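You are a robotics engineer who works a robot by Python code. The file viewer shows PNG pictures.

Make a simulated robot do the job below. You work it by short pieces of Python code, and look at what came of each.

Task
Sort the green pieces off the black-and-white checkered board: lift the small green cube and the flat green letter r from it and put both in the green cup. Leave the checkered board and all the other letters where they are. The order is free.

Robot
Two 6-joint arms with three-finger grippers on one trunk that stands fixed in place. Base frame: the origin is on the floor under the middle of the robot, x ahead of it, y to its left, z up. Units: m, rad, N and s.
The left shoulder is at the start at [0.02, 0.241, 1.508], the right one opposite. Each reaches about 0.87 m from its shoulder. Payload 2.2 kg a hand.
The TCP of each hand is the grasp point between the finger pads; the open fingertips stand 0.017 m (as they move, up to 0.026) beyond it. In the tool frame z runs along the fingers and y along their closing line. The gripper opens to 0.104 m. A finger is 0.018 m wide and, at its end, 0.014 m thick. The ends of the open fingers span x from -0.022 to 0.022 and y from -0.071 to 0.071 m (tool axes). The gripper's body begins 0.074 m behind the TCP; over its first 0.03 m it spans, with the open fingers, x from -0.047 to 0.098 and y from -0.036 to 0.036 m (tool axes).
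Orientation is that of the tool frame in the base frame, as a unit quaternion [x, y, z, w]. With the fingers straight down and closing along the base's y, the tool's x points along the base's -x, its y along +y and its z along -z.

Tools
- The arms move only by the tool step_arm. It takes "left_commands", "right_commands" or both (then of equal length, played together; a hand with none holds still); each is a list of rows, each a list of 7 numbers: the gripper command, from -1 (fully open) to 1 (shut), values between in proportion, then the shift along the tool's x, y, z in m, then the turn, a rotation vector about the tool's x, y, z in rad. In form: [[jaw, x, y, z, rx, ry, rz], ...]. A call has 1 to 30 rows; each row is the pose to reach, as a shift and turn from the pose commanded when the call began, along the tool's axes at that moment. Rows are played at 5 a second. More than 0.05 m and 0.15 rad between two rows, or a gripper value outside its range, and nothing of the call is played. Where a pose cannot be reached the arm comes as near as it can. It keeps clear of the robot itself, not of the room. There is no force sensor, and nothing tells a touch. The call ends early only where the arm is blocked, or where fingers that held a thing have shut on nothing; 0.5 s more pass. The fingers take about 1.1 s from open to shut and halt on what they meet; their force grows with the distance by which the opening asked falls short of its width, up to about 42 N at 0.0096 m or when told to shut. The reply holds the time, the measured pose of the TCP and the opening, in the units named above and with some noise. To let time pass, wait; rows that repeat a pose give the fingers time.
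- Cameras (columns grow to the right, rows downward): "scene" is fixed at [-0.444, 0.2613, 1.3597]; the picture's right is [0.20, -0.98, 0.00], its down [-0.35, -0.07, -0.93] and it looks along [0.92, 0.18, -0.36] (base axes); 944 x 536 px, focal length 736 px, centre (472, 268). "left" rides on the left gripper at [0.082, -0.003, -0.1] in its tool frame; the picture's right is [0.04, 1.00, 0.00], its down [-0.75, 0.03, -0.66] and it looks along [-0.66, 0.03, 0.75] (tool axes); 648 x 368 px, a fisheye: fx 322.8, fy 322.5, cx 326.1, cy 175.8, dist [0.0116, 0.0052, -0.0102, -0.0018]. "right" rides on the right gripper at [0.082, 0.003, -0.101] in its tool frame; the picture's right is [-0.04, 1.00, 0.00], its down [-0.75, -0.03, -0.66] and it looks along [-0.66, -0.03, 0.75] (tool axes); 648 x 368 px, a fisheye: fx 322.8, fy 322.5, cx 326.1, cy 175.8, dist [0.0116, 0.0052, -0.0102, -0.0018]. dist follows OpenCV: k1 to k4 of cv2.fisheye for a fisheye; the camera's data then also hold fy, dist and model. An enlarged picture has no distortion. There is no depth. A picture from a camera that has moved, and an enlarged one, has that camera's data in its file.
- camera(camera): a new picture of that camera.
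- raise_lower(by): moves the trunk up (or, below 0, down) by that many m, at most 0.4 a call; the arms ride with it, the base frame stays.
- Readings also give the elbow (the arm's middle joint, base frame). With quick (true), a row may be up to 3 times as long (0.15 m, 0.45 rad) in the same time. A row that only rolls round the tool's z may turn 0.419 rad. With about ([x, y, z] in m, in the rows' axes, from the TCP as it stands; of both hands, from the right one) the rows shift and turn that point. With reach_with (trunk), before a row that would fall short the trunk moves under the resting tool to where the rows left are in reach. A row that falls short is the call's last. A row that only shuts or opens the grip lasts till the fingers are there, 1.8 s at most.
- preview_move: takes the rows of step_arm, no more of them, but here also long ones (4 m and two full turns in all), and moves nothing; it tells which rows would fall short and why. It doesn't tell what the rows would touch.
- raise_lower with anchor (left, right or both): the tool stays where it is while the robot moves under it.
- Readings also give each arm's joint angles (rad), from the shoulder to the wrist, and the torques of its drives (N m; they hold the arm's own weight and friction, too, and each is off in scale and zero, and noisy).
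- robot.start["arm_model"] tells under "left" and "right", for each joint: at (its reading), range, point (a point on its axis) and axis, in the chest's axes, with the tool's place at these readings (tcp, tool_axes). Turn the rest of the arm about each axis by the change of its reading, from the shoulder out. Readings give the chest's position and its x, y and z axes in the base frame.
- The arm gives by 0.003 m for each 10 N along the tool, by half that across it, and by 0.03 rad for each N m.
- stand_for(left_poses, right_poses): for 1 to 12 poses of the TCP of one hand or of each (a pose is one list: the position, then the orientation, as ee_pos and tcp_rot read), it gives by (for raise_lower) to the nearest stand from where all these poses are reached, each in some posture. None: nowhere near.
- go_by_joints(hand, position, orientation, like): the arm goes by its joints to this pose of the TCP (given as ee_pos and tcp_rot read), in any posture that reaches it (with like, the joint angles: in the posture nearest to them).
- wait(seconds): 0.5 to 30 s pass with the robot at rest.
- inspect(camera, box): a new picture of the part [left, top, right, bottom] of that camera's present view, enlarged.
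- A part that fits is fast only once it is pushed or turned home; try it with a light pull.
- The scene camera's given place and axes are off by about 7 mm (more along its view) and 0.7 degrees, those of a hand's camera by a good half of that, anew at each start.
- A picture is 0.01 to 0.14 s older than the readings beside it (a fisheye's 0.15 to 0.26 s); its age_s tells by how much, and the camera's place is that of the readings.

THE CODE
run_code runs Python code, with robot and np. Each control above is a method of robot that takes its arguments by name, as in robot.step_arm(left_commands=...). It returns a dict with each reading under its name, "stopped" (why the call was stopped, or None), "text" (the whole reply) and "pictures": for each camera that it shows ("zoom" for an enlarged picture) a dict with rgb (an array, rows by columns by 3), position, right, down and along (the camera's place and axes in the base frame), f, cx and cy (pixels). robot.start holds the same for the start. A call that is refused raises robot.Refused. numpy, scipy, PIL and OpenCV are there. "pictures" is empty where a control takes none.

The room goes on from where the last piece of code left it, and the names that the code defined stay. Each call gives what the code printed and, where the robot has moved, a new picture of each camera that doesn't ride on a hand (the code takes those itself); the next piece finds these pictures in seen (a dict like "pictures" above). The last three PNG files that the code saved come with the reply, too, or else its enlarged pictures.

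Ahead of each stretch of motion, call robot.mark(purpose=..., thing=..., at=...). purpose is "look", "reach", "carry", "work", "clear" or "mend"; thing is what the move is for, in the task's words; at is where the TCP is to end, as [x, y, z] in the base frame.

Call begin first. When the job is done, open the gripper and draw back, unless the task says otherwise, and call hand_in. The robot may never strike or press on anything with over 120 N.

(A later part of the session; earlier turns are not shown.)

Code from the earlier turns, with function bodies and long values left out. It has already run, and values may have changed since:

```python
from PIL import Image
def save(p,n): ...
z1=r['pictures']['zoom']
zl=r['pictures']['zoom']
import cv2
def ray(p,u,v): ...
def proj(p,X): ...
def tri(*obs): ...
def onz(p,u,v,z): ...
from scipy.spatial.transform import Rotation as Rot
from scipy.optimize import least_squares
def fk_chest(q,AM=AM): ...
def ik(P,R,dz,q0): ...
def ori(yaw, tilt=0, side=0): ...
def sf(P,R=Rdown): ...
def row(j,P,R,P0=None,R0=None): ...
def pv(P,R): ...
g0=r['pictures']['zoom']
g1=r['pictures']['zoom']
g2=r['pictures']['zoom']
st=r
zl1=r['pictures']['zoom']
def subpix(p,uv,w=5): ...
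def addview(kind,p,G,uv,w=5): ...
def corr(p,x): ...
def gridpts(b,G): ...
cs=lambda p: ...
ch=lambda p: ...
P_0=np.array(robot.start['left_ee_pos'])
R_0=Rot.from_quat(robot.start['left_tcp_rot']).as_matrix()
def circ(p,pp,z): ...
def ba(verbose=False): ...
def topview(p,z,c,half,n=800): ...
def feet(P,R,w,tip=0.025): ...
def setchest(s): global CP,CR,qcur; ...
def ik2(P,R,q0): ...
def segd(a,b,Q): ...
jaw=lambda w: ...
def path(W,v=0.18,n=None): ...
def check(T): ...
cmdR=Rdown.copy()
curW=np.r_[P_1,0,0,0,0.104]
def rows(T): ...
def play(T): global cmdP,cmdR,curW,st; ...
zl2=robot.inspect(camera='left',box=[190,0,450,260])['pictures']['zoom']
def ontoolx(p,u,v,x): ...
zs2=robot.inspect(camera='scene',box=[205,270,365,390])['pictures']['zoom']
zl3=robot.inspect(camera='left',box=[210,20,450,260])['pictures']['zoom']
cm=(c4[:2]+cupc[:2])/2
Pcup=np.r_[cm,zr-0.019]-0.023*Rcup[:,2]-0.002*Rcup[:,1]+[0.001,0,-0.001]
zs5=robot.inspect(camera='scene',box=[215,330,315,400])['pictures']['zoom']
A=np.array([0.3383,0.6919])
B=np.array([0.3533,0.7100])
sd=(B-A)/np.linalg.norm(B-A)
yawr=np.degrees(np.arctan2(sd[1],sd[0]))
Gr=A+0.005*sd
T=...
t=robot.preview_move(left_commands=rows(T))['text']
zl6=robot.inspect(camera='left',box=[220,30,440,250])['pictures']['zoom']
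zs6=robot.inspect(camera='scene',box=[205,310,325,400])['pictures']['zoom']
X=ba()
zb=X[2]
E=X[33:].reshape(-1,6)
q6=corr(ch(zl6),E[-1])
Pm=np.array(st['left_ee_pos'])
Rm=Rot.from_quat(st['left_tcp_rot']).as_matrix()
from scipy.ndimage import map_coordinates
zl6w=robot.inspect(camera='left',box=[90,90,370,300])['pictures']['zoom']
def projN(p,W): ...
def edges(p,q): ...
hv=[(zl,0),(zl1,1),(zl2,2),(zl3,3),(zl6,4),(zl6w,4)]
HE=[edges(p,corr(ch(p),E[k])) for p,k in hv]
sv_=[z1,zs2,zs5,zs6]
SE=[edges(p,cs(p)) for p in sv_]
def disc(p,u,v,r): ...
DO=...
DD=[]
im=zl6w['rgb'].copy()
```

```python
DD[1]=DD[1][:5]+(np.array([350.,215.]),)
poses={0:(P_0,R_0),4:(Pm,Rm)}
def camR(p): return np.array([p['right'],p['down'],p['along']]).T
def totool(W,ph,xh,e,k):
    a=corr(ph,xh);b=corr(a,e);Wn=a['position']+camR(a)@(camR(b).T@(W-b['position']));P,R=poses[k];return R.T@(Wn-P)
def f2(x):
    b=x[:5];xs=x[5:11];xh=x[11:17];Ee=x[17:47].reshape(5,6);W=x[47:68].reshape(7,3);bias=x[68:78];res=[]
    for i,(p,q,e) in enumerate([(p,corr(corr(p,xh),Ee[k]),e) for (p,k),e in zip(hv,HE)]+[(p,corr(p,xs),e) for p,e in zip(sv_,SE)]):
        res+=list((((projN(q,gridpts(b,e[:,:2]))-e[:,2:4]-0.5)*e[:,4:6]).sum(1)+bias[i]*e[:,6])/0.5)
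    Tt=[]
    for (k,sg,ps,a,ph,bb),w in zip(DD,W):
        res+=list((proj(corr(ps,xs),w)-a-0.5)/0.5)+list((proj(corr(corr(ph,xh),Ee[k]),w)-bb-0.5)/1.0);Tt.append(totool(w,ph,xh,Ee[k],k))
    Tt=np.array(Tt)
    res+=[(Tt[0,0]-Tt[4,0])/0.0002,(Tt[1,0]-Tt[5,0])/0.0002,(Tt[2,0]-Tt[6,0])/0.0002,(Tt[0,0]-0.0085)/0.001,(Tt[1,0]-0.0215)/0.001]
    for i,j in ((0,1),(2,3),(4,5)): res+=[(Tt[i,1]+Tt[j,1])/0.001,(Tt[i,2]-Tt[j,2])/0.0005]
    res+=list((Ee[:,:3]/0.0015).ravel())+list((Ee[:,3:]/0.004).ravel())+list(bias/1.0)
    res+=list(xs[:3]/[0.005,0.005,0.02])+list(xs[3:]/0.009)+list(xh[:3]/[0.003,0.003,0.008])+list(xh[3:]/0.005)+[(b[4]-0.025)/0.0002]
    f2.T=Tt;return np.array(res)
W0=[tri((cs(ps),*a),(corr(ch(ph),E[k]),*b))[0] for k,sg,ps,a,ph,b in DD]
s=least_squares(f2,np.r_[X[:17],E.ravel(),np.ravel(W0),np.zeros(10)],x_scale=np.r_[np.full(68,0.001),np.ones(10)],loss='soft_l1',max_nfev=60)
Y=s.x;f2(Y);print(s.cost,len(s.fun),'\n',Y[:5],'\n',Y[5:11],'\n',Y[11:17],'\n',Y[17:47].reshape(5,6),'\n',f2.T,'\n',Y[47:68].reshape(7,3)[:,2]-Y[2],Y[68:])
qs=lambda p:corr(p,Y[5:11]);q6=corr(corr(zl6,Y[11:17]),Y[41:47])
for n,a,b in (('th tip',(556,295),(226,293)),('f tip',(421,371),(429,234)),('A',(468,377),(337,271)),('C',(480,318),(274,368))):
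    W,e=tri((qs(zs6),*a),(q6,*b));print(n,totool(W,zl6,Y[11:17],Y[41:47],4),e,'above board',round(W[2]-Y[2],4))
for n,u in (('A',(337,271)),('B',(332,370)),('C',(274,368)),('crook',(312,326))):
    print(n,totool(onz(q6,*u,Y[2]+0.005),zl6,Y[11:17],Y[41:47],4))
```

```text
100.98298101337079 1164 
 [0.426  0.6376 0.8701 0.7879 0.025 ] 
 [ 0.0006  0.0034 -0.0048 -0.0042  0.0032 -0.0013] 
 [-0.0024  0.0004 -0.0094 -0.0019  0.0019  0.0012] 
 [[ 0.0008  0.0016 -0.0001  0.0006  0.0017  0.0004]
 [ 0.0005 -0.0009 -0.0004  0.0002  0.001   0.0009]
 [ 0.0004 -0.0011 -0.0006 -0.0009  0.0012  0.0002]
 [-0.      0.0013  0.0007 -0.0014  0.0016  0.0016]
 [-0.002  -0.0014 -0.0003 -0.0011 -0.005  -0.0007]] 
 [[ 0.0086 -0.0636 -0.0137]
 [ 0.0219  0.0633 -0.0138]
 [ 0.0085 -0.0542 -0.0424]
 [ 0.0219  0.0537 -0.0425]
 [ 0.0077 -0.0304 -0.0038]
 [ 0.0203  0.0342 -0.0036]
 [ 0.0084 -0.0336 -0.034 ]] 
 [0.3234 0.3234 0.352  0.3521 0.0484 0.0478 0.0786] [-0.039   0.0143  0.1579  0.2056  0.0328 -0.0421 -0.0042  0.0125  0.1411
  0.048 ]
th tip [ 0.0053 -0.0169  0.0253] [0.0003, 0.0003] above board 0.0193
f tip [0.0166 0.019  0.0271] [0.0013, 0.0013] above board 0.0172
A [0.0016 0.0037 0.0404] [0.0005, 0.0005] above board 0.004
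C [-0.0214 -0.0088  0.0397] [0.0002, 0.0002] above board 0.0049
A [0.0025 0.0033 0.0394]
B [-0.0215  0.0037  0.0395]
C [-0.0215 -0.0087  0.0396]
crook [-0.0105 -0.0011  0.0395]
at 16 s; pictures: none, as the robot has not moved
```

```python
for u,x in ((DD[4][3],0.0086),(DD[5][3],0.0219)):
    w=ontoolx(qs(zs6),*(u+0.5),x);print(w,(Pm+Rm@w)[2]-Y[2])
T=path([curW,[Gr[0]-0.0005,Gr[1],0.8987,yawr,0,0,0.024]],n=3)
play(T)
zl7=robot.inspect(camera='left',box=[250,70,410,230])['pictures']['zoom'];save(zl7,'a.png')
zs7=robot.inspect(camera='scene',box=[205,320,325,410])['pictures']['zoom'];save(zs7,'b.png')
```

```text
[ 0.0086 -0.0331 -0.0032] 0.04827528221752553
[ 0.0219  0.032  -0.0033] 0.04819719041448145
time_s: 17.1
left_ee_pos: [0.3415, 0.693, 0.8979]
left_tcp_rot: [-0.424, 0.906, 0.0, 0.001]
left_finger_gap: 0.0239
left_joint angles: [0.045, 1.147, 0.0, 1.164, 1.168, -1.429, 0.503]
left_joint torques: [7.52, 18.64, 0.92, 2.62, 0.03, 0.15, -0.03]
left_elbow: [0.057, 0.5534, 1.1704]
right_ee_pos: [0.5151, -0.2407, 0.9169]
right_tcp_rot: [0.0, 1.0, 0.0, 0.0]
right_finger_gap: 0.1042
right_joint angles: [0.518, 0.0, 0.0, 1.513, -0.002, -2.012, 0.0]
right_joint torques: [17.17, 0.78, -0.13, 6.9, -0.1, 0.09, -0.05]
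right_elbow: [0.2158, -0.2443, 1.0197]
left joints allow a turn about the tool's z of: [3.491, -2.443]
trunk travel left (down, up): [-0.5, 0.242]
chest position: [0.0062, 0.0, 1.3079]
chest axes: [[0.9998, 0.0, -0.02], [0.0, 1.0, -0.0002], [0.02, 0.0002, 0.9998]]
err [ 0.0005 -0.0027 -0.0008] [ 0.0009 -0.0018 -0.0034] stopped None
at 17 s; pictures: scene, a.png, b.png
```

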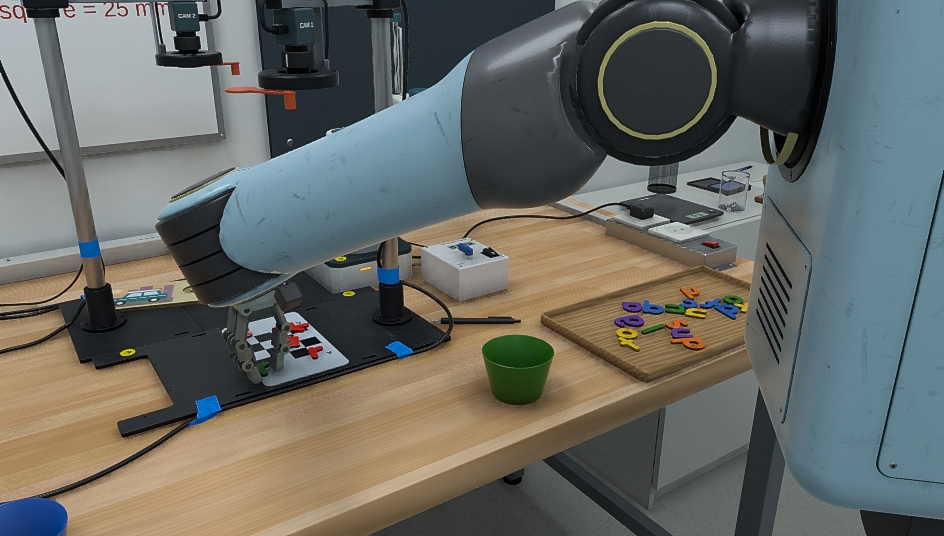

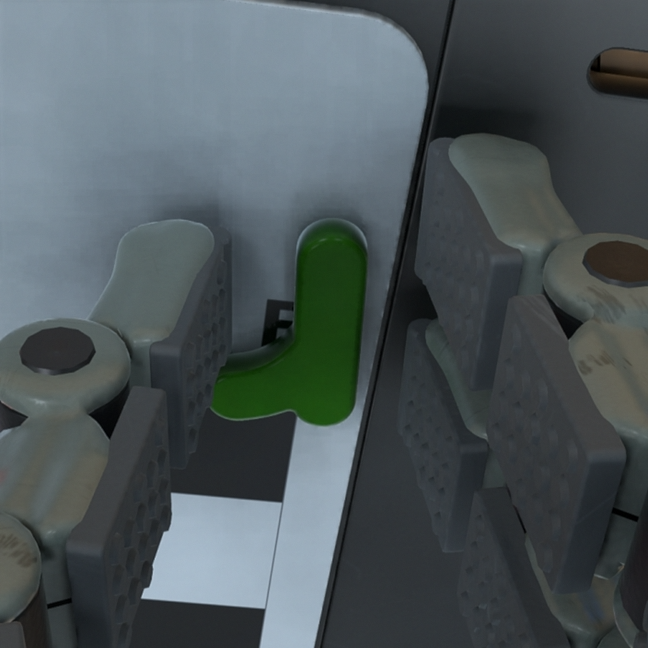

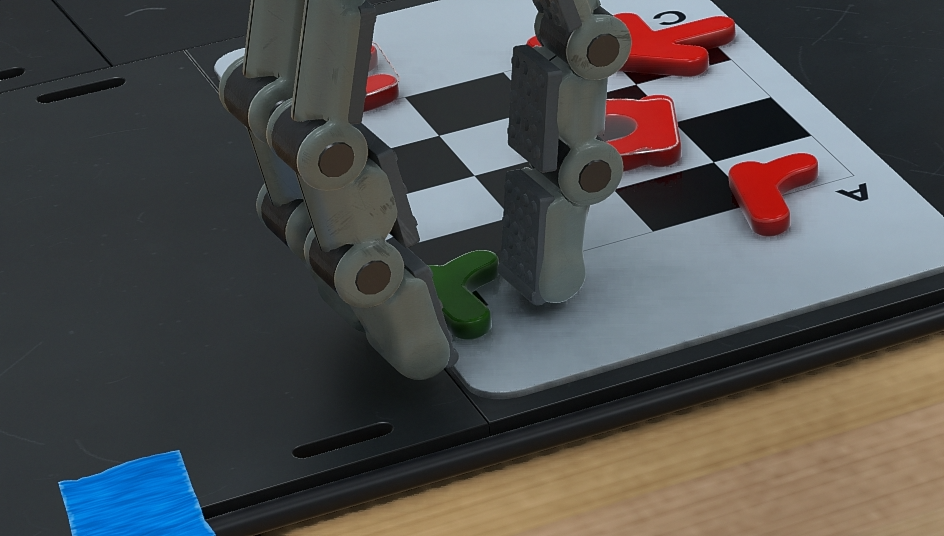

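```python
Pm=np.array(st['left_ee_pos']);Rm=Rot.from_quat(st['left_tcp_rot']).as_matrix()
for n,u,x in (('th disc',(593.5,176.5),0.0086),('pad tip',(538,306),0.007),('body tip',(560,303),0.005),('pad tip far',(503,277),-0.008),('f disc',(373,278),0.0219),('f body tip',(420,380),0.018),('f pad',(453,367),0.021)):
    w=ontoolx(qs(zs7),*u,x);print(n,w,round((Pm+Rm@w)[2]-Y[2],4))
q7=corr(zl7,Y[11:17])
for n,a,b in (('th tip',(538,305),(226,229)),('A',(469,317),(332,252)),('disc',(593.5,176.5),(57,350))):
    W,e=tri((qs(zs7),*a),(q7,*b));print(n,Rm.T@(W-Pm),e,'above board',round(W[2]-Y[2],4))
for n,u in (('A',(332,252)),('B',(326,400)),('crook',(295,338))): print(n,Rm.T@(onz(q7,*u,Y[2]+0.005)-Pm))
```

```text
th disc [ 0.0086 -0.0269 -0.0044] 0.0322
pad tip [ 0.007  -0.0115  0.0237] 0.0041
body tip [ 0.005  -0.0175  0.0259] 0.0019
pad tip far [-0.008  -0.0102  0.0224] 0.0054
f disc [ 0.0219  0.0302 -0.0043] 0.0321
f body tip [0.018  0.0213 0.0256] 0.0022
f pad [0.021  0.0148 0.0233] 0.0044
th tip [ 0.0074 -0.0106  0.0228] [0.0008, 0.0008] above board 0.005
A [0.0042 0.0033 0.0225] [0.0001, 0.0001] above board 0.0053
disc [ 0.0083 -0.0268 -0.0043] [0.0002, 0.0002] above board 0.0321
A [0.004  0.0033 0.0228]
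B [-0.0201  0.0038  0.0229]
crook [-0.0096 -0.0009  0.0228]
at 17 s; pictures: none, as the robot has not moved
```

```python
Pg=curW[:3]+0.002*cmdR[:,1]+[0,0,-0.0015]
T=np.array([np.r_[Pg,yawr,0,0,0.019],np.r_[Pg,yawr,0,0,0.0]])
play(T)
zl8=robot.inspect(camera='left',box=[250,70,410,230])['pictures']['zoom'];save(zl8,'a.png')
zs8=robot.inspect(camera='scene',box=[205,320,325,410])['pictures']['zoom'];save(zs8,'b.png')
```

```text
time_s: 17.8
left_ee_pos: [0.3404, 0.6959, 0.899]
left_tcp_rot: [-0.424, 0.906, 0.0, 0.001]
left_finger_gap: 0.0001
left_joint angles: [0.047, 1.148, 0.0, 1.157, 1.168, -1.428, 0.496]
left_joint torques: [6.39, 17.26, 0.81, 2.41, 0.26, -0.02, -0.03]
left_elbow: [0.0587, 0.5544, 1.1689]
right_ee_pos: [0.5151, -0.2408, 0.9169]
right_tcp_rot: [0.0, 1.0, 0.0, 0.0]
right_finger_gap: 0.1042
right_joint angles: [0.518, 0.0, 0.0, 1.513, -0.002, -2.012, 0.0]
right_joint torques: [17.07, 0.86, -0.02, 7.04, -0.12, 0.05, -0.04]
right_elbow: [0.2158, -0.2443, 1.0197]
left joints allow a turn about the tool's z of: [3.491, -2.443]
trunk travel left (down, up): [-0.5, 0.242]
chest position: [0.0062, -0.0002, 1.308]
chest axes: [[0.9998, 0.0, -0.02], [0.0, 1.0, 0.0], [0.02, 0.0, 0.9998]]
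err [ 0.0009 -0.0011  0.0018] [ 0.0009 -0.0018 -0.0034] stopped None
at 18 s; pictures: scene, a.png, b.png
```

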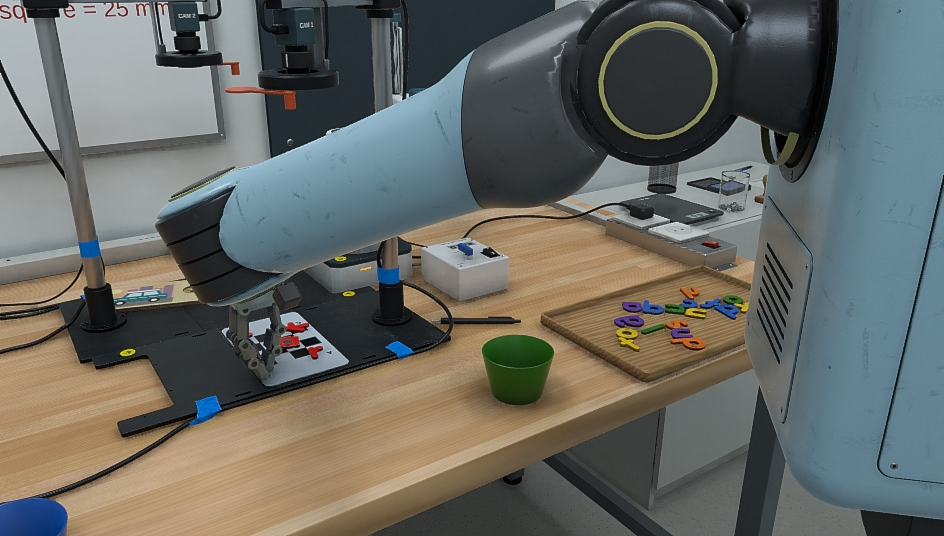

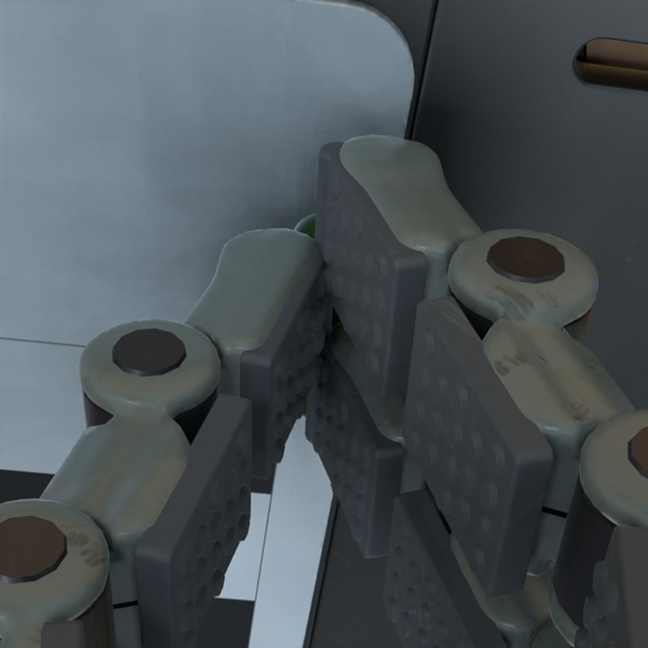

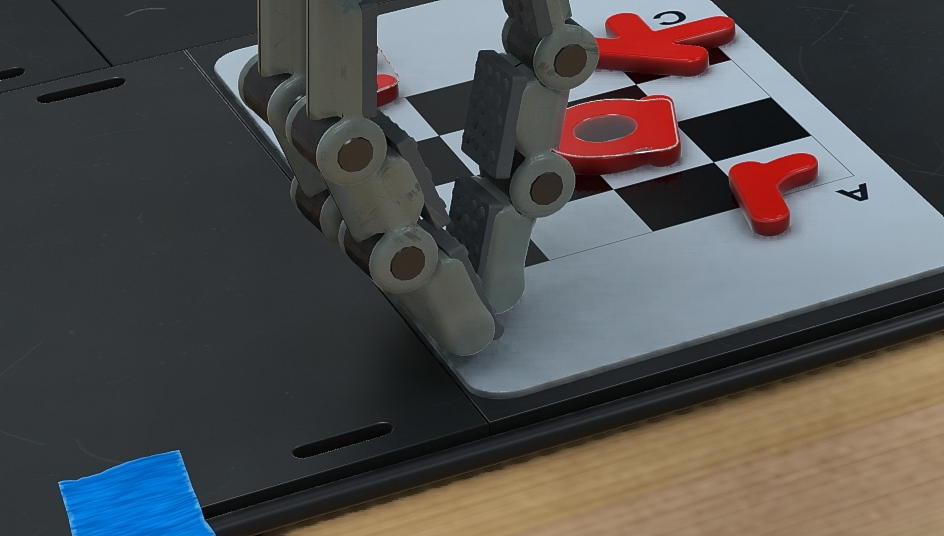

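```python
Pg2=np.r_[Pg[:2]-0.0008*sd,0.8940]
robot.mark(purpose='mend',thing='flat green letter r',at=[float(v) for v in Pg2])
T=np.array([np.r_[Pg[:2],0.900,yawr,0,0,0.012],np.r_[Pg[:2],0.900,yawr,0,0,0.022],np.r_[Pg2[:2],0.8975,yawr,0,0,0.022],np.r_[Pg2,yawr,0,0,0.022]])
play(T)
zl9=robot.inspect(camera='left',box=[250,70,410,230])['pictures']['zoom'];save(zl9,'a.png')
zs9=robot.inspect(camera='scene',box=[205,320,325,410])['pictures']['zoom'];save(zs9,'b.png')
```

```text
time_s: 19.0
left_ee_pos: [0.3385, 0.6968, 0.8948]
left_tcp_rot: [-0.424, 0.906, 0.0, 0.001]
left_finger_gap: 0.0219
left_joint angles: [0.042, 1.143, 0.0, 1.157, 1.166, -1.421, 0.496]
left_joint torques: [7.62, 16.72, 0.67, 2.13, -0.06, 0.21, -0.17]
left_elbow: [0.0577, 0.552, 1.1659]
right_ee_pos: [0.5152, -0.2408, 0.9169]
right_tcp_rot: [0.0, 1.0, 0.0, 0.0]
right_finger_gap: 0.1042
right_joint angles: [0.518, 0.0, 0.0, 1.513, -0.002, -2.012, 0.0]
right_joint torques: [17.2, 0.38, 0.11, 7.05, -0.15, 0.05, -0.06]
right_elbow: [0.2158, -0.2443, 1.0197]
left joints allow a turn about the tool's z of: [3.491, -2.443]
trunk travel left (down, up): [-0.5, 0.242]
chest position: [0.0063, -0.0001, 1.3079]
chest axes: [[0.9998, 0.0, -0.0201], [0.0, 1.0, -0.0001], [0.0201, 0.0001, 0.9998]]
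err [-0.0004  0.0004  0.0008] [ 0.0009 -0.0018 -0.0034] stopped None
at 19 s; pictures: scene, a.png, b.png
```

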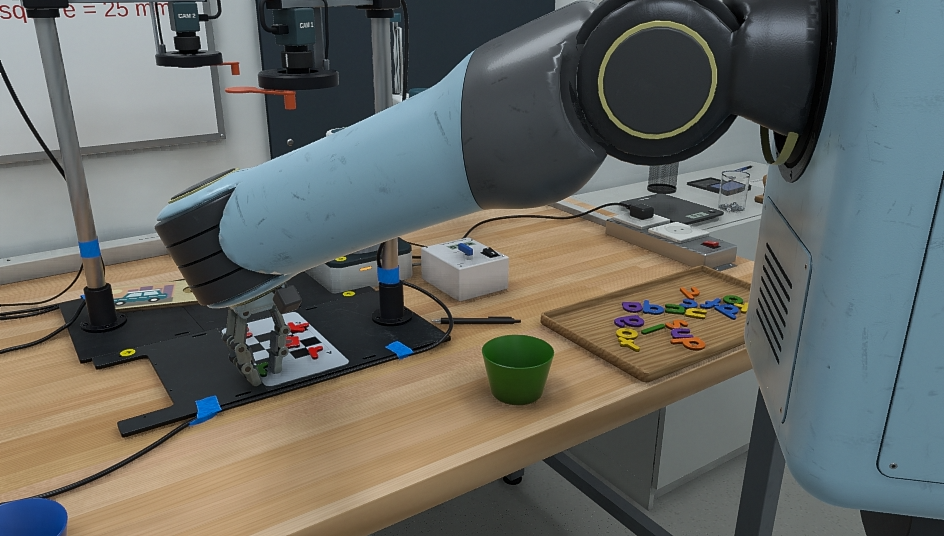

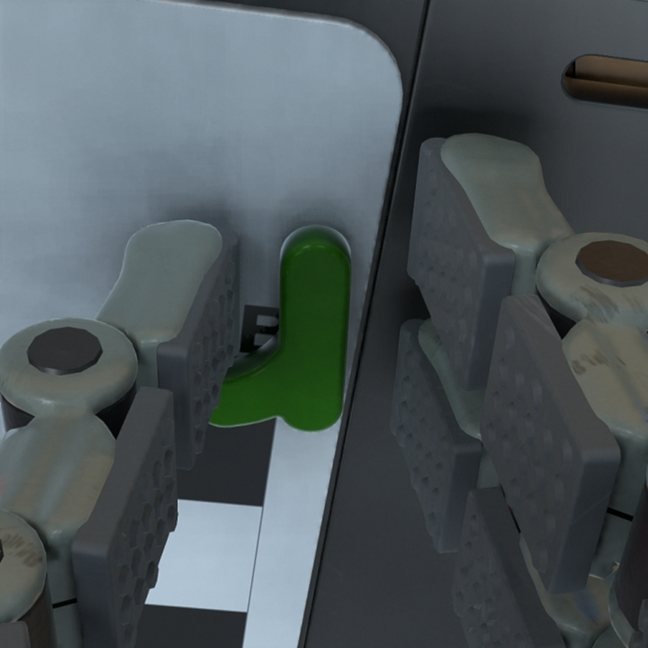

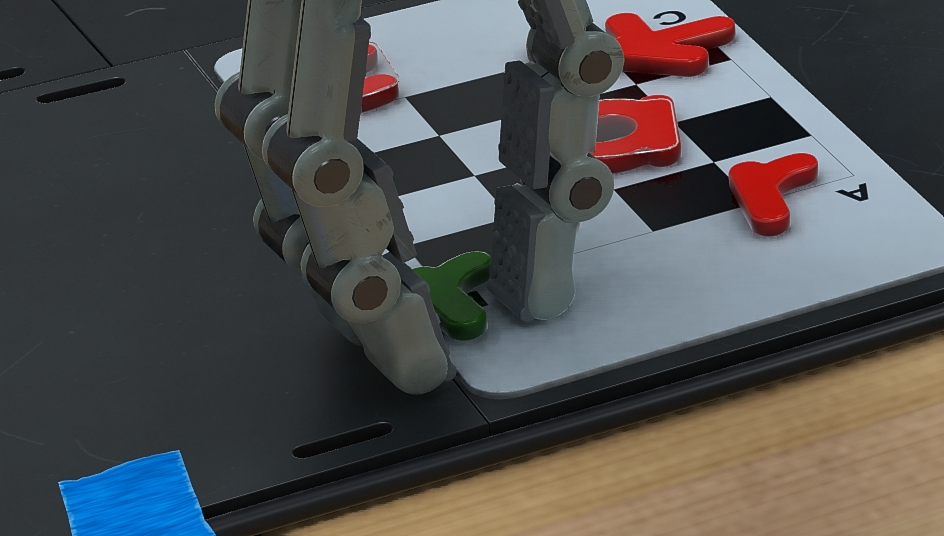

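```python
T=np.array([np.r_[Pg2,yawr,0,0,0.003]])
play(T)
zl10=robot.inspect(camera='left',box=[250,70,410,230])['pictures']['zoom'];save(zl10,'a.png')
zs10=robot.inspect(camera='scene',box=[205,320,325,410])['pictures']['zoom'];save(zs10,'b.png')
```

```text
time_s: 20.1
left_ee_pos: [0.3385, 0.6967, 0.8949]
left_tcp_rot: [-0.424, 0.905, 0.002, 0.001]
left_finger_gap: 0.0102
left_joint angles: [0.051, 1.138, 0.0, 1.154, 1.155, -1.428, 0.496]
left_joint torques: [6.97, 15.89, 1.12, 1.51, -0.09, 0.25, -0.18]
left_elbow: [0.06, 0.5521, 1.1675]
right_ee_pos: [0.5148, -0.241, 0.9169]
right_tcp_rot: [0.0, 1.0, 0.0, 0.0]
right_finger_gap: 0.1042
right_joint angles: [0.518, 0.0, 0.0, 1.513, -0.002, -2.012, 0.0]
right_joint torques: [17.06, 1.14, -0.13, 7.11, -0.09, 0.04, -0.04]
right_elbow: [0.2158, -0.2443, 1.0197]
left joints allow a turn about the tool's z of: [3.491, -2.443]
trunk travel left (down, up): [-0.5, 0.242]
chest position: [0.0054, 0.0002, 1.3077]
chest axes: [[0.9998, 0.0001, -0.0197], [-0.0001, 1.0, 0.0003], [0.0197, -0.0003, 0.9998]]
err [-0.0004  0.0003  0.0009] [ 0.0045 -0.0001 -0.0025] stopped None
at 20 s; pictures: scene, a.png, b.png
```

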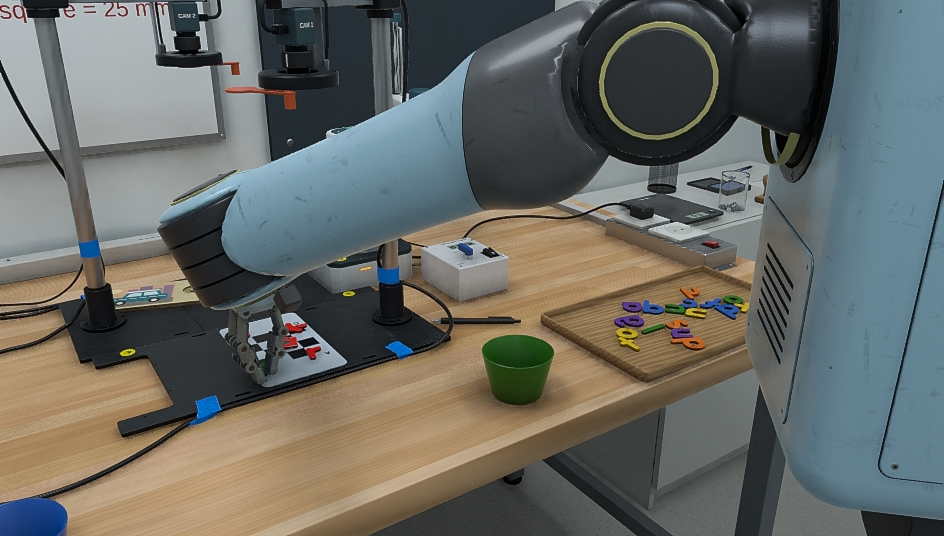

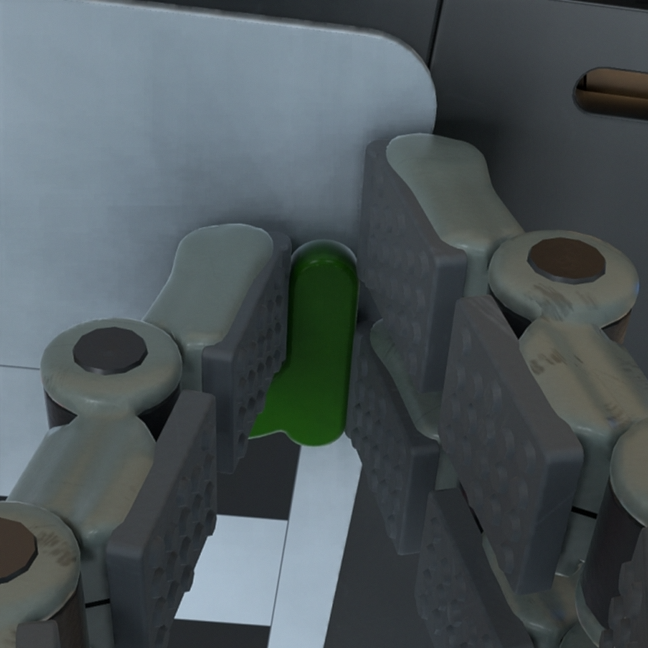

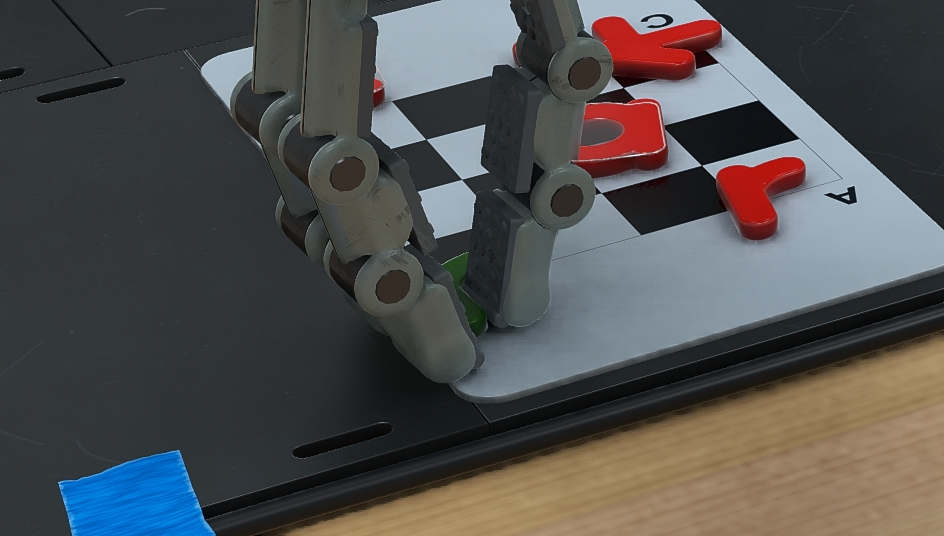

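```python
robot.mark(purpose='carry',thing='flat green letter r',at=[0.374,0.360,0.915])
T=path([curW,[0.339,0.696,0.910,yawr,0,0,0.003],[0.347,0.678,0.925,yawr-2,0.5,0,0.003]],n=5)
play(T)
zl11=robot.inspect(camera='left',box=[250,70,410,230])['pictures']['zoom'];save(zl11,'a.png')
zs11=robot.inspect(camera='scene',box=[205,295,365,405])['pictures']['zoom'];save(zs11,'b.png')
zc11=robot.inspect(camera='scene',box=[430,310,590,420])['pictures']['zoom'];save(zc11,'c.png')
```

```text
time_s: 21.4
left_ee_pos: [0.3469, 0.6766, 0.9256]
left_tcp_rot: [-0.411, 0.912, 0.003, 0.005]
left_finger_gap: 0.0102
left_joint angles: [-0.017, 1.222, 0.0, 1.285, 1.237, -1.429, 0.578]
left_joint torques: [8.16, 18.07, 1.16, 1.46, 0.06, -0.09, -0.15]
left_elbow: [0.0484, 0.5646, 1.1884]
right_ee_pos: [0.5146, -0.2405, 0.9159]
right_tcp_rot: [0.0, 1.0, 0.0, 0.0]
right_finger_gap: 0.1042
right_joint angles: [0.518, -0.002, 0.0, 1.513, -0.002, -2.012, 0.0]
right_joint torques: [16.86, 0.3, 0.23, 7.11, -0.08, 0.05, -0.02]
right_elbow: [0.2158, -0.2443, 1.0197]
left joints allow a turn about the tool's z of: [3.491, -2.443]
trunk travel left (down, up): [-0.5, 0.242]
chest position: [0.0062, -0.0001, 1.307]
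chest axes: [[0.9998, 0.0, -0.0202], [0.0, 1.0, -0.0002], [0.0202, 0.0002, 0.9998]]
err [-0.0001 -0.0014  0.0006] [ 0.003  -0.0009  0.0029] stopped None
at 21 s; pictures: scene, a.png, b.png, c.png
```

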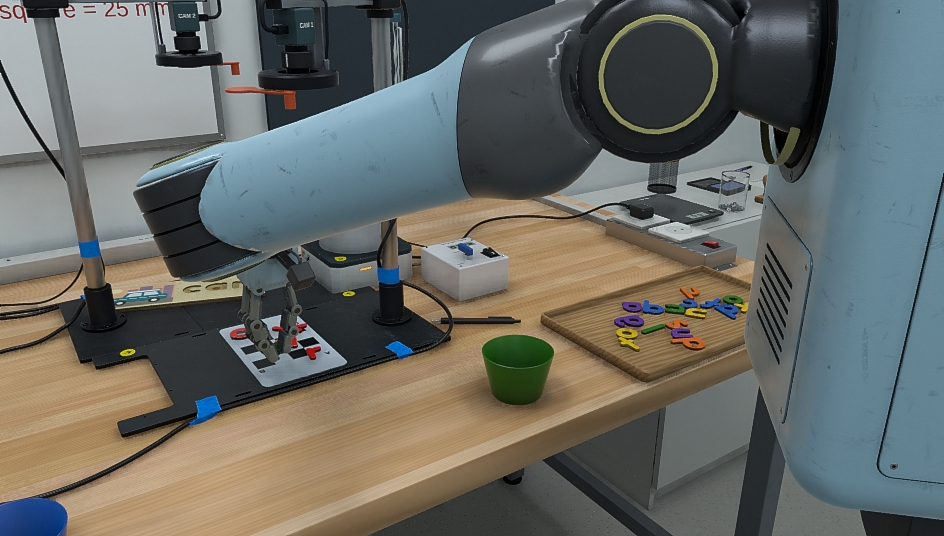

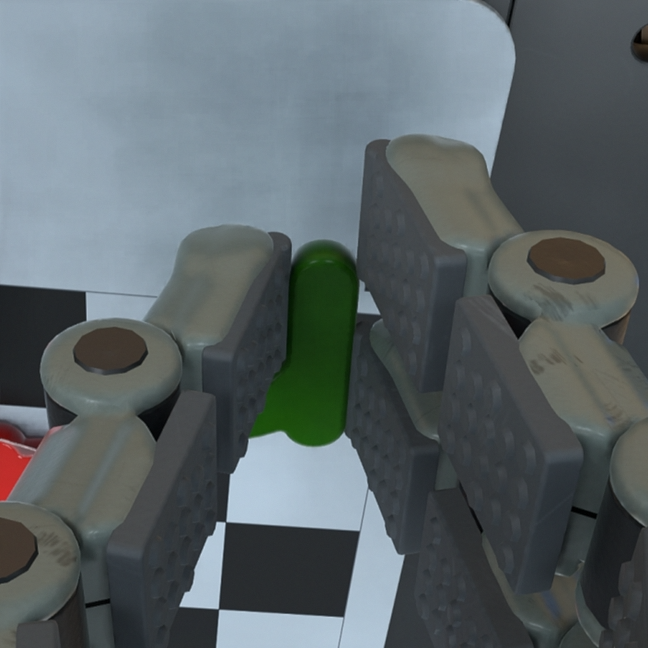

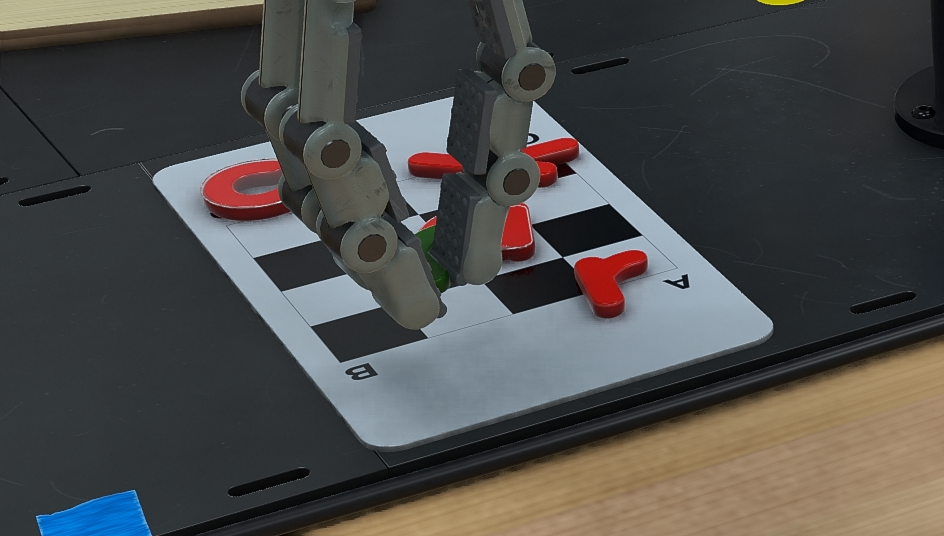

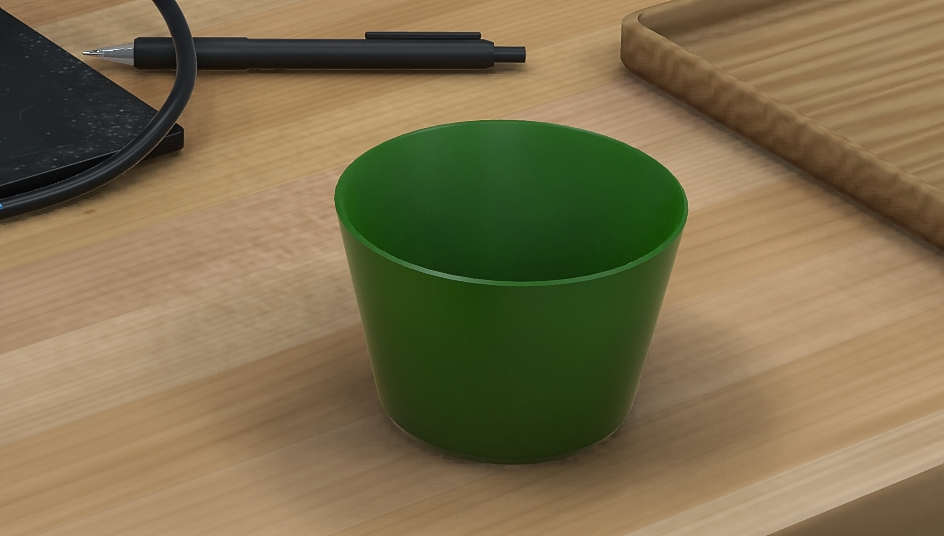

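```python
Pcup2=np.array([Pcup[0]-0.001,Pcup[1]+0.002,0.923]);yc=22
T=path([curW,[0.372,0.59,0.937,39,3,0,0.003],[0.385,0.48,0.960,30,9,0,0.003],[Pcup2[0],Pcup2[1],0.965,yc,14,0,0.003]],v=0.18)
check(T);t=robot.preview_move(left_commands=rows(T))['text'];print(t)
assert 'every row' in t
robot.mark(purpose='carry',thing='flat green letter r',at=[float(v) for v in Pcup2])
play(T)
zl12=robot.inspect(camera='left',box=[190,0,450,260])['pictures']['zoom'];im=zl12['rgb'].copy()
for a in np.linspace(0,6.28,30):
    u=proj(ch(zl12),[cm[0]+0.0457*np.cos(a),cm[1]+0.0457*np.sin(a),0.9205]);cv2.circle(im,tuple(int(round(v)) for v in u),2,(255,0,0),-1)
Image.fromarray(im).save('a.png')
zc12=robot.inspect(camera='scene',box=[420,270,600,420])['pictures']['zoom'];save(zc12,'b.png')
```

```text
[0.35  0.671 0.926] e 0.0 [-0.01  1.22  1.3   1.23 -1.44  0.58] wrist [0.348 0.669 1.138] clear 0.083
[0.357 0.649 0.928] e 0.0 [-0.03  1.22  1.38  1.22 -1.44  0.61] wrist [0.354 0.646 1.141] clear 0.075
[0.367 0.616 0.933] e 0.0 [-0.04  1.21  1.5   1.19 -1.46  0.66] wrist [0.361 0.61  1.145] clear 0.071
[0.374 0.581 0.939] e 0.0 [-0.05  1.19  1.62  1.15 -1.47  0.72] wrist [0.364 0.573 1.15 ] clear 0.079
[0.379 0.546 0.947] e 0.0 [-0.05  1.17  1.74  1.1  -1.5   0.77] wrist [0.364 0.535 1.158] clear 0.091
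[0.384 0.511 0.956] e 0.0 [-0.04  1.13  1.86  1.04 -1.55  0.82] wrist [0.361 0.496 1.166] clear 0.11
[0.385 0.475 0.96 ] e 0.0 [-0.02  1.05  1.96  0.95 -1.62  0.85] wrist [0.355 0.458 1.17 ] clear 0.139
[0.384 0.44  0.963] e 0.0 [ 0.    0.95  2.06  0.85 -1.71  0.85] wrist [0.348 0.421 1.171] clear 0.172
[0.381 0.406 0.964] e 0.0 [ 0.02  0.82  2.14  0.74 -1.8   0.82] wrist [0.34  0.387 1.171] clear 0.205
[0.377 0.381 0.965] e 0.0 [ 0.03  0.72  2.19  0.65 -1.87  0.78] wrist [0.332 0.361 1.171] clear 0.23
[0.374 0.366 0.965] e 0.0 [ 0.03  0.65  2.23  0.58 -1.91  0.75] wrist [0.327 0.346 1.171] clear 0.245
[0.373 0.361 0.965] e 0.0 [ 0.03  0.63  2.24  0.56 -1.93  0.74] wrist [0.326 0.342 1.171] clear 0.25
every row is in reach
time_s: 24.2
left_ee_pos: [0.3707, 0.3607, 0.9652]
left_tcp_rot: [-0.191, 0.974, 0.023, 0.12]
left_finger_gap: 0.0102
left_joint angles: [0.028, 0.625, 0.0, 2.241, 0.559, -1.932, 0.74]
left_joint torques: [8.86, 7.01, 0.92, 4.57, -0.1, 0.29, -0.1]
left_elbow: [0.0582, 0.4424, 1.0274]
right_ee_pos: [0.5145, -0.2404, 0.916]
right_tcp_rot: [0.0, 1.0, 0.0, 0.0]
right_finger_gap: 0.1042
right_joint angles: [0.518, -0.002, 0.0, 1.513, -0.002, -2.012, 0.0]
right_joint torques: [16.91, 1.1, -0.22, 7.41, -0.11, 0.03, -0.03]
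right_elbow: [0.2158, -0.2443, 1.0197]
left joints allow a turn about the tool's z of: [3.665, -2.269]
trunk travel left (down, up): [-0.5, 0.242]
chest position: [0.006, -0.0001, 1.307]
chest axes: [[0.9998, 0.0, -0.02], [0.0, 1.0, -0.0002], [0.02, 0.0002, 0.9998]]
err [-0.0025 -0.0002  0.0002] [-0.0007 -0.001   0.0032] stopped None
at 24 s; pictures: scene, a.png, b.png
```

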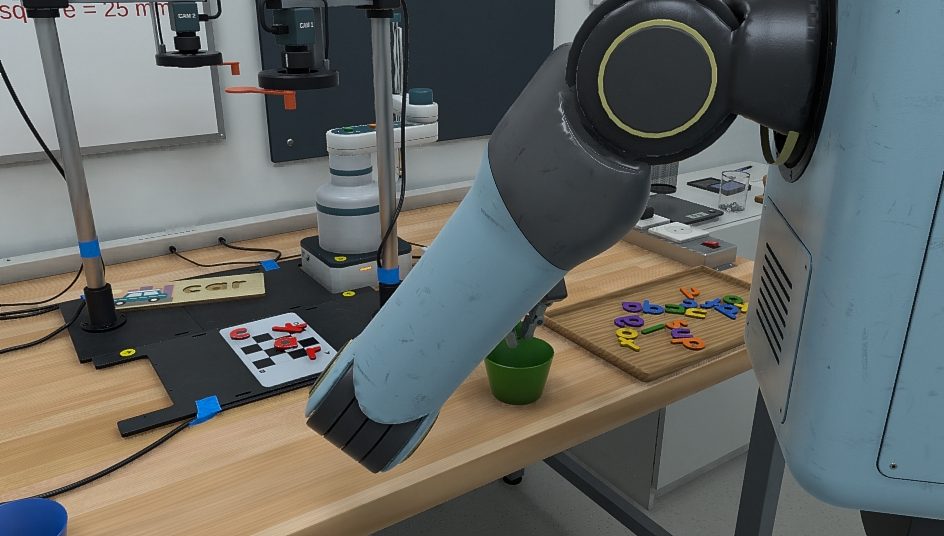

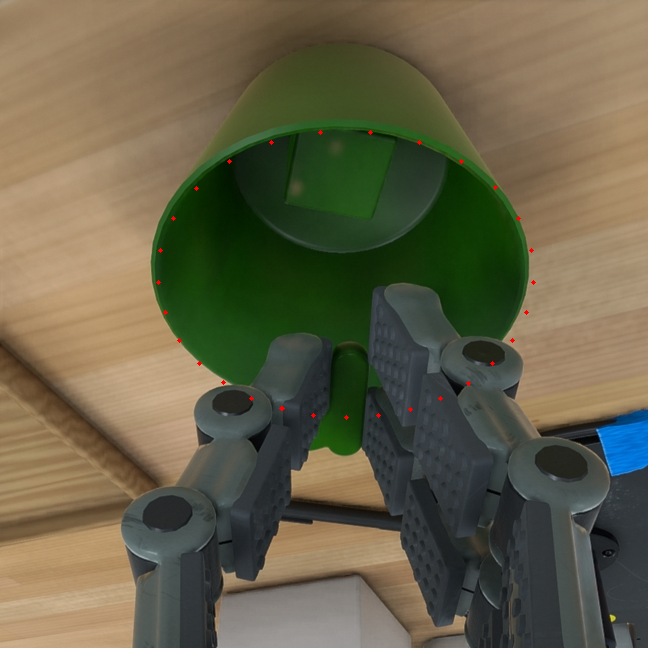

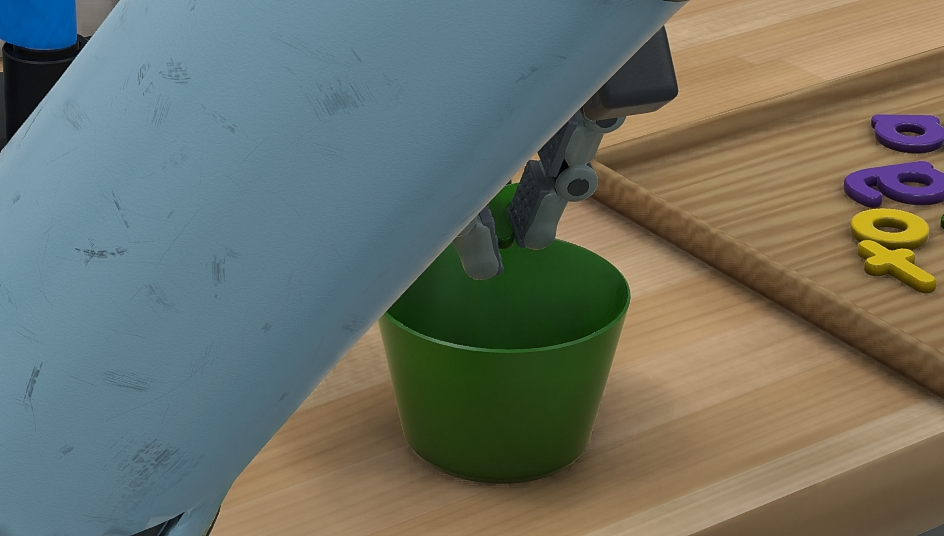

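```python
for z in (0.875,0.88,0.885,0.89): print(z,np.linalg.norm(onz(ch(zl12),284,205,z)-onz(ch(zl12),374,219,z)))
Pc3=np.r_[Pcup2[:2]+[-0.001,-0.001],0.922]
T=path([curW,np.r_[Pc3,yc,14,0,0.003]],n=4)
T=np.vstack([T,np.r_[Pc3,yc,14,0,0.026]])
play(T)
zl13=robot.inspect(camera='left',box=[190,0,450,260])['pictures']['zoom'];save(zl13,'a.png')
```

```text
0.875 0.02689588439732137
0.88 0.026115929330576302
0.885 0.0253359742638313
0.89 0.024556019197086245
time_s: 25.4
left_ee_pos: [0.3717, 0.3602, 0.9223]
left_tcp_rot: [-0.19, 0.974, 0.022, 0.118]
left_finger_gap: 0.026
left_joint angles: [-0.035, 0.548, 0.0, 2.168, 0.452, -1.834, 0.661]
left_joint torques: [7.11, 6.32, 0.57, 5.96, -0.32, 0.46, -0.07]
left_elbow: [0.0389, 0.4215, 1.0105]
right_ee_pos: [0.5146, -0.2407, 0.9159]
right_tcp_rot: [0.0, 1.0, 0.0, 0.0]
right_finger_gap: 0.1042
right_joint angles: [0.518, 0.0, 0.0, 1.513, -0.002, -2.012, 0.0]
right_joint torques: [17.04, 0.51, 0.05, 6.89, -0.08, 0.08, -0.06]
right_elbow: [0.2158, -0.2443, 1.0197]
left joints allow a turn about the tool's z of: [3.665, -2.269]
trunk travel left (down, up): [-0.5, 0.242]
chest position: [0.0061, -0.0003, 1.307]
chest axes: [[0.9998, 0.0, -0.0201], [0.0, 1.0, 0.0], [0.0201, 0.0, 0.9998]]
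err [-0.0005  0.0003  0.0003] [-0.0032  0.0026  0.0011] stopped None
at 26 s; pictures: scene, a.png
```

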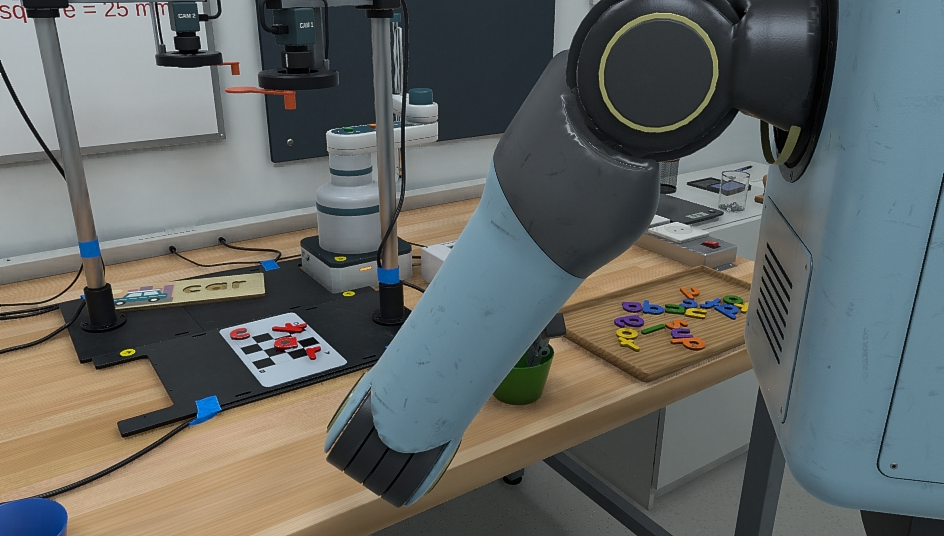

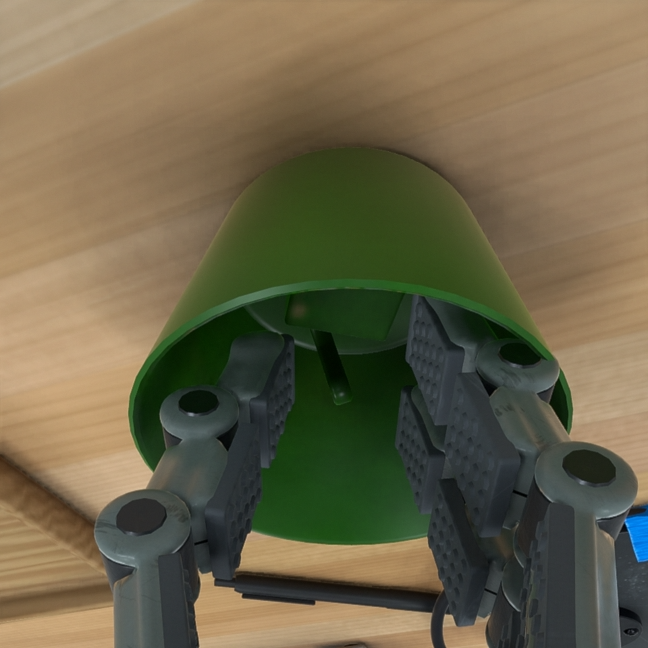

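```python
Pe=[0.355,0.395,1.03]
T=path([curW,[Pc3[0],Pc3[1]+0.001,0.965,yc,14,0,0.026],Pe+[12,14,0,0.104]],n=9)
print(T[:,6]);check(T);t=robot.preview_move(left_commands=rows(T))['text'];print(t)
assert 'every row' in t
robot.mark(purpose='clear',thing='green cup',at=Pe)
play(T)
L14=robot.camera(camera='left')['pictures']['left'];save(L14,'a.png')
u=proj(ch(L14),[cm[0],cm[1],0.89]);print(u)
b=[int(u[0]-65),int(max(0,u[1]-65)),int(u[0]+65),int(u[1]+65)]
zl14=robot.inspect(camera='left',box=b)['pictures']['zoom'];save(zl14,'b.png')
zs14=robot.inspect(camera='scene',box=[200,280,380,400])['pictures']['zoom'];save(zs14,'c.png')
```

```text
[0.026  0.026  0.026  0.0284 0.0402 0.06   0.083  0.0987 0.104 ]
[0.372 0.36  0.927] e 0.0 [-0.03  0.56  2.18  0.47 -1.84  0.67] wrist [0.325 0.341 1.133] clear 0.264
[0.372 0.36  0.942] e 0.0 [-0.01  0.59  2.2   0.5  -1.87  0.7 ] wrist [0.325 0.341 1.148] clear 0.258
[0.372 0.361 0.959] e 0.0 [ 0.02  0.62  2.23  0.55 -1.91  0.73] wrist [0.325 0.341 1.165] clear 0.252
[0.372 0.362 0.976] e 0.0 [ 0.04  0.66  2.25  0.6  -1.94  0.76] wrist [0.324 0.343 1.182] clear 0.245
[0.369 0.368 0.991] e 0.0 [ 0.05  0.74  2.27  0.7  -1.93  0.8 ] wrist [0.321 0.35  1.197] clear 0.234
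[0.365 0.376 1.007] e 0.0 [ 0.04  0.87  2.29  0.82 -1.87  0.83] wrist [0.316 0.361 1.213] clear 0.219
[0.36  0.386 1.02 ] e 0.0 [ 0.    1.04  2.31  0.96 -1.75  0.87] wrist [0.31  0.373 1.226] clear 0.203
[0.356 0.393 1.028] e 0.0 [-0.04  1.19  2.31  1.05 -1.63  0.89] wrist [0.306 0.381 1.233] clear 0.193
[0.355 0.395 1.03 ] e 0.0 [-0.07  1.25  2.31  1.08 -1.57  0.9 ] wrist [0.305 0.384 1.236] clear 0.19
every row is in reach
time_s: 28.0
left_ee_pos: [0.3553, 0.3932, 1.0312]
left_tcp_rot: [-0.106, 0.987, 0.015, 0.12]
left_finger_gap: 0.1041
left_joint angles: [-0.042, 1.208, 0.0, 2.32, 1.065, -1.621, 0.895]
left_joint torques: [6.96, 11.84, 1.05, 1.32, -0.28, 0.33, -0.05]
left_elbow: [0.0459, 0.5628, 1.1852]
right_ee_pos: [0.5145, -0.2408, 0.9159]
right_tcp_rot: [0.0, 1.0, 0.0, 0.0]
right_finger_gap: 0.1042
right_joint angles: [0.518, 0.0, 0.0, 1.513, 0.0, -2.012, 0.0]
right_joint torques: [16.95, -0.03, 0.0, 7.26, -0.16, 0.02, -0.07]
right_elbow: [0.2158, -0.2443, 1.0197]
left joints allow a turn about the tool's z of: [3.84, -2.094]
trunk travel left (down, up): [-0.5, 0.242]
chest position: [0.0061, -0.0002, 1.307]
chest axes: [[0.9998, -0.0001, -0.0201], [0.0001, 1.0, -0.0001], [0.0201, 0.0001, 0.9998]]
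err [ 0.0003 -0.0018  0.0012] [0.0037 0.0028 0.005 ] stopped None
[282.6135  34.2642]
at 28 s; pictures: scene, a.png, b.png, c.png
```

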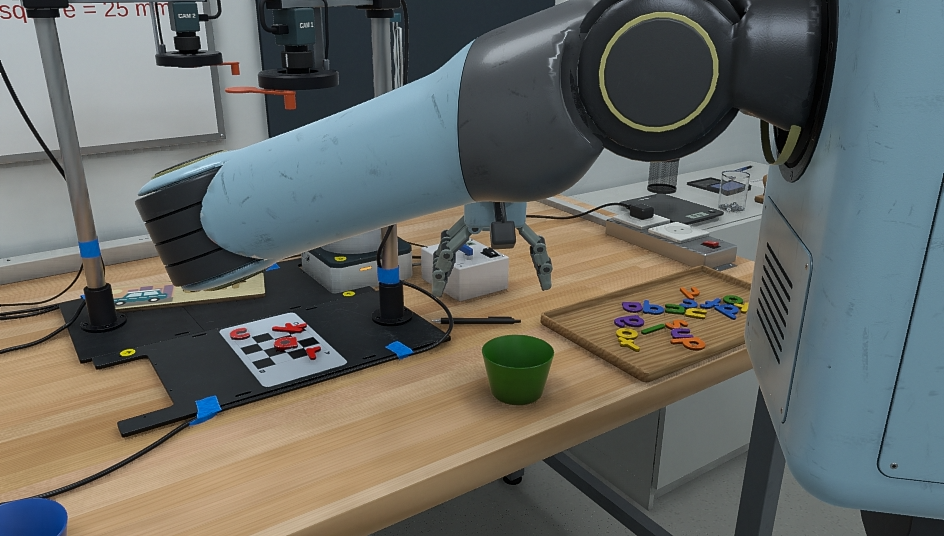

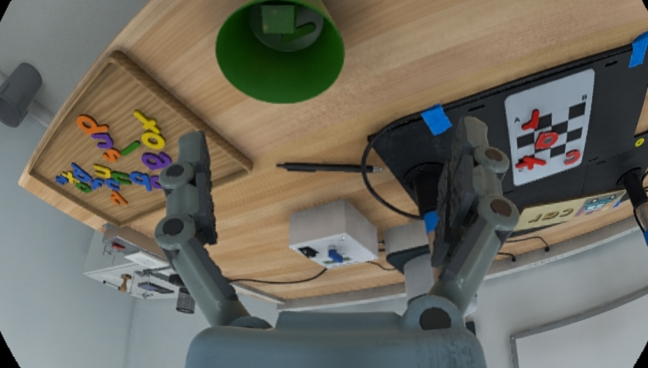

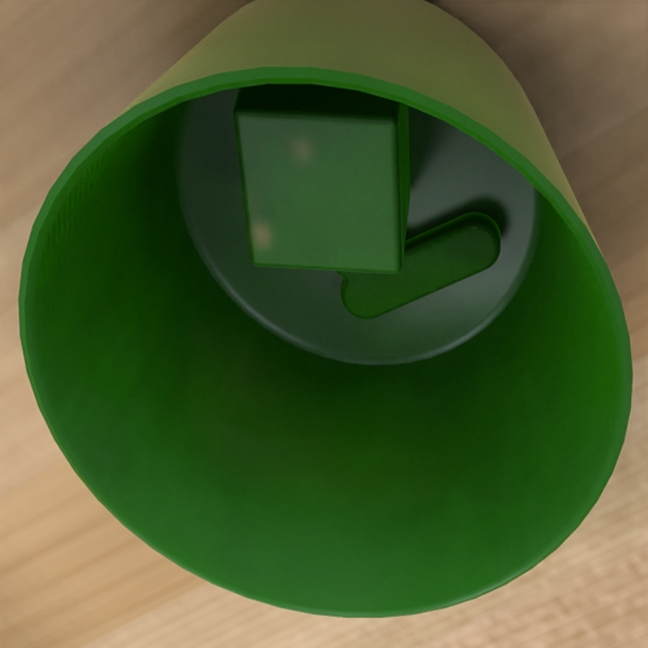

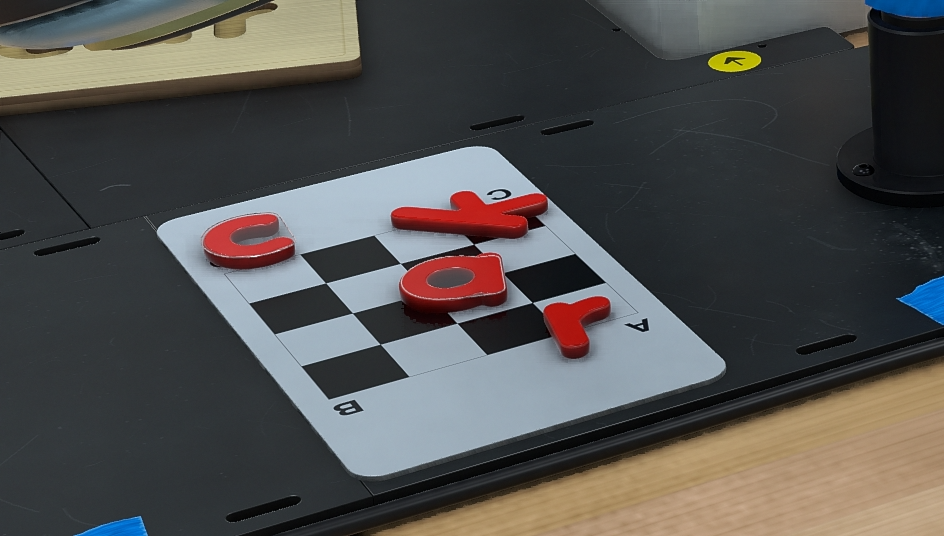

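Request:
hand_in()

```text
Handed in.
```

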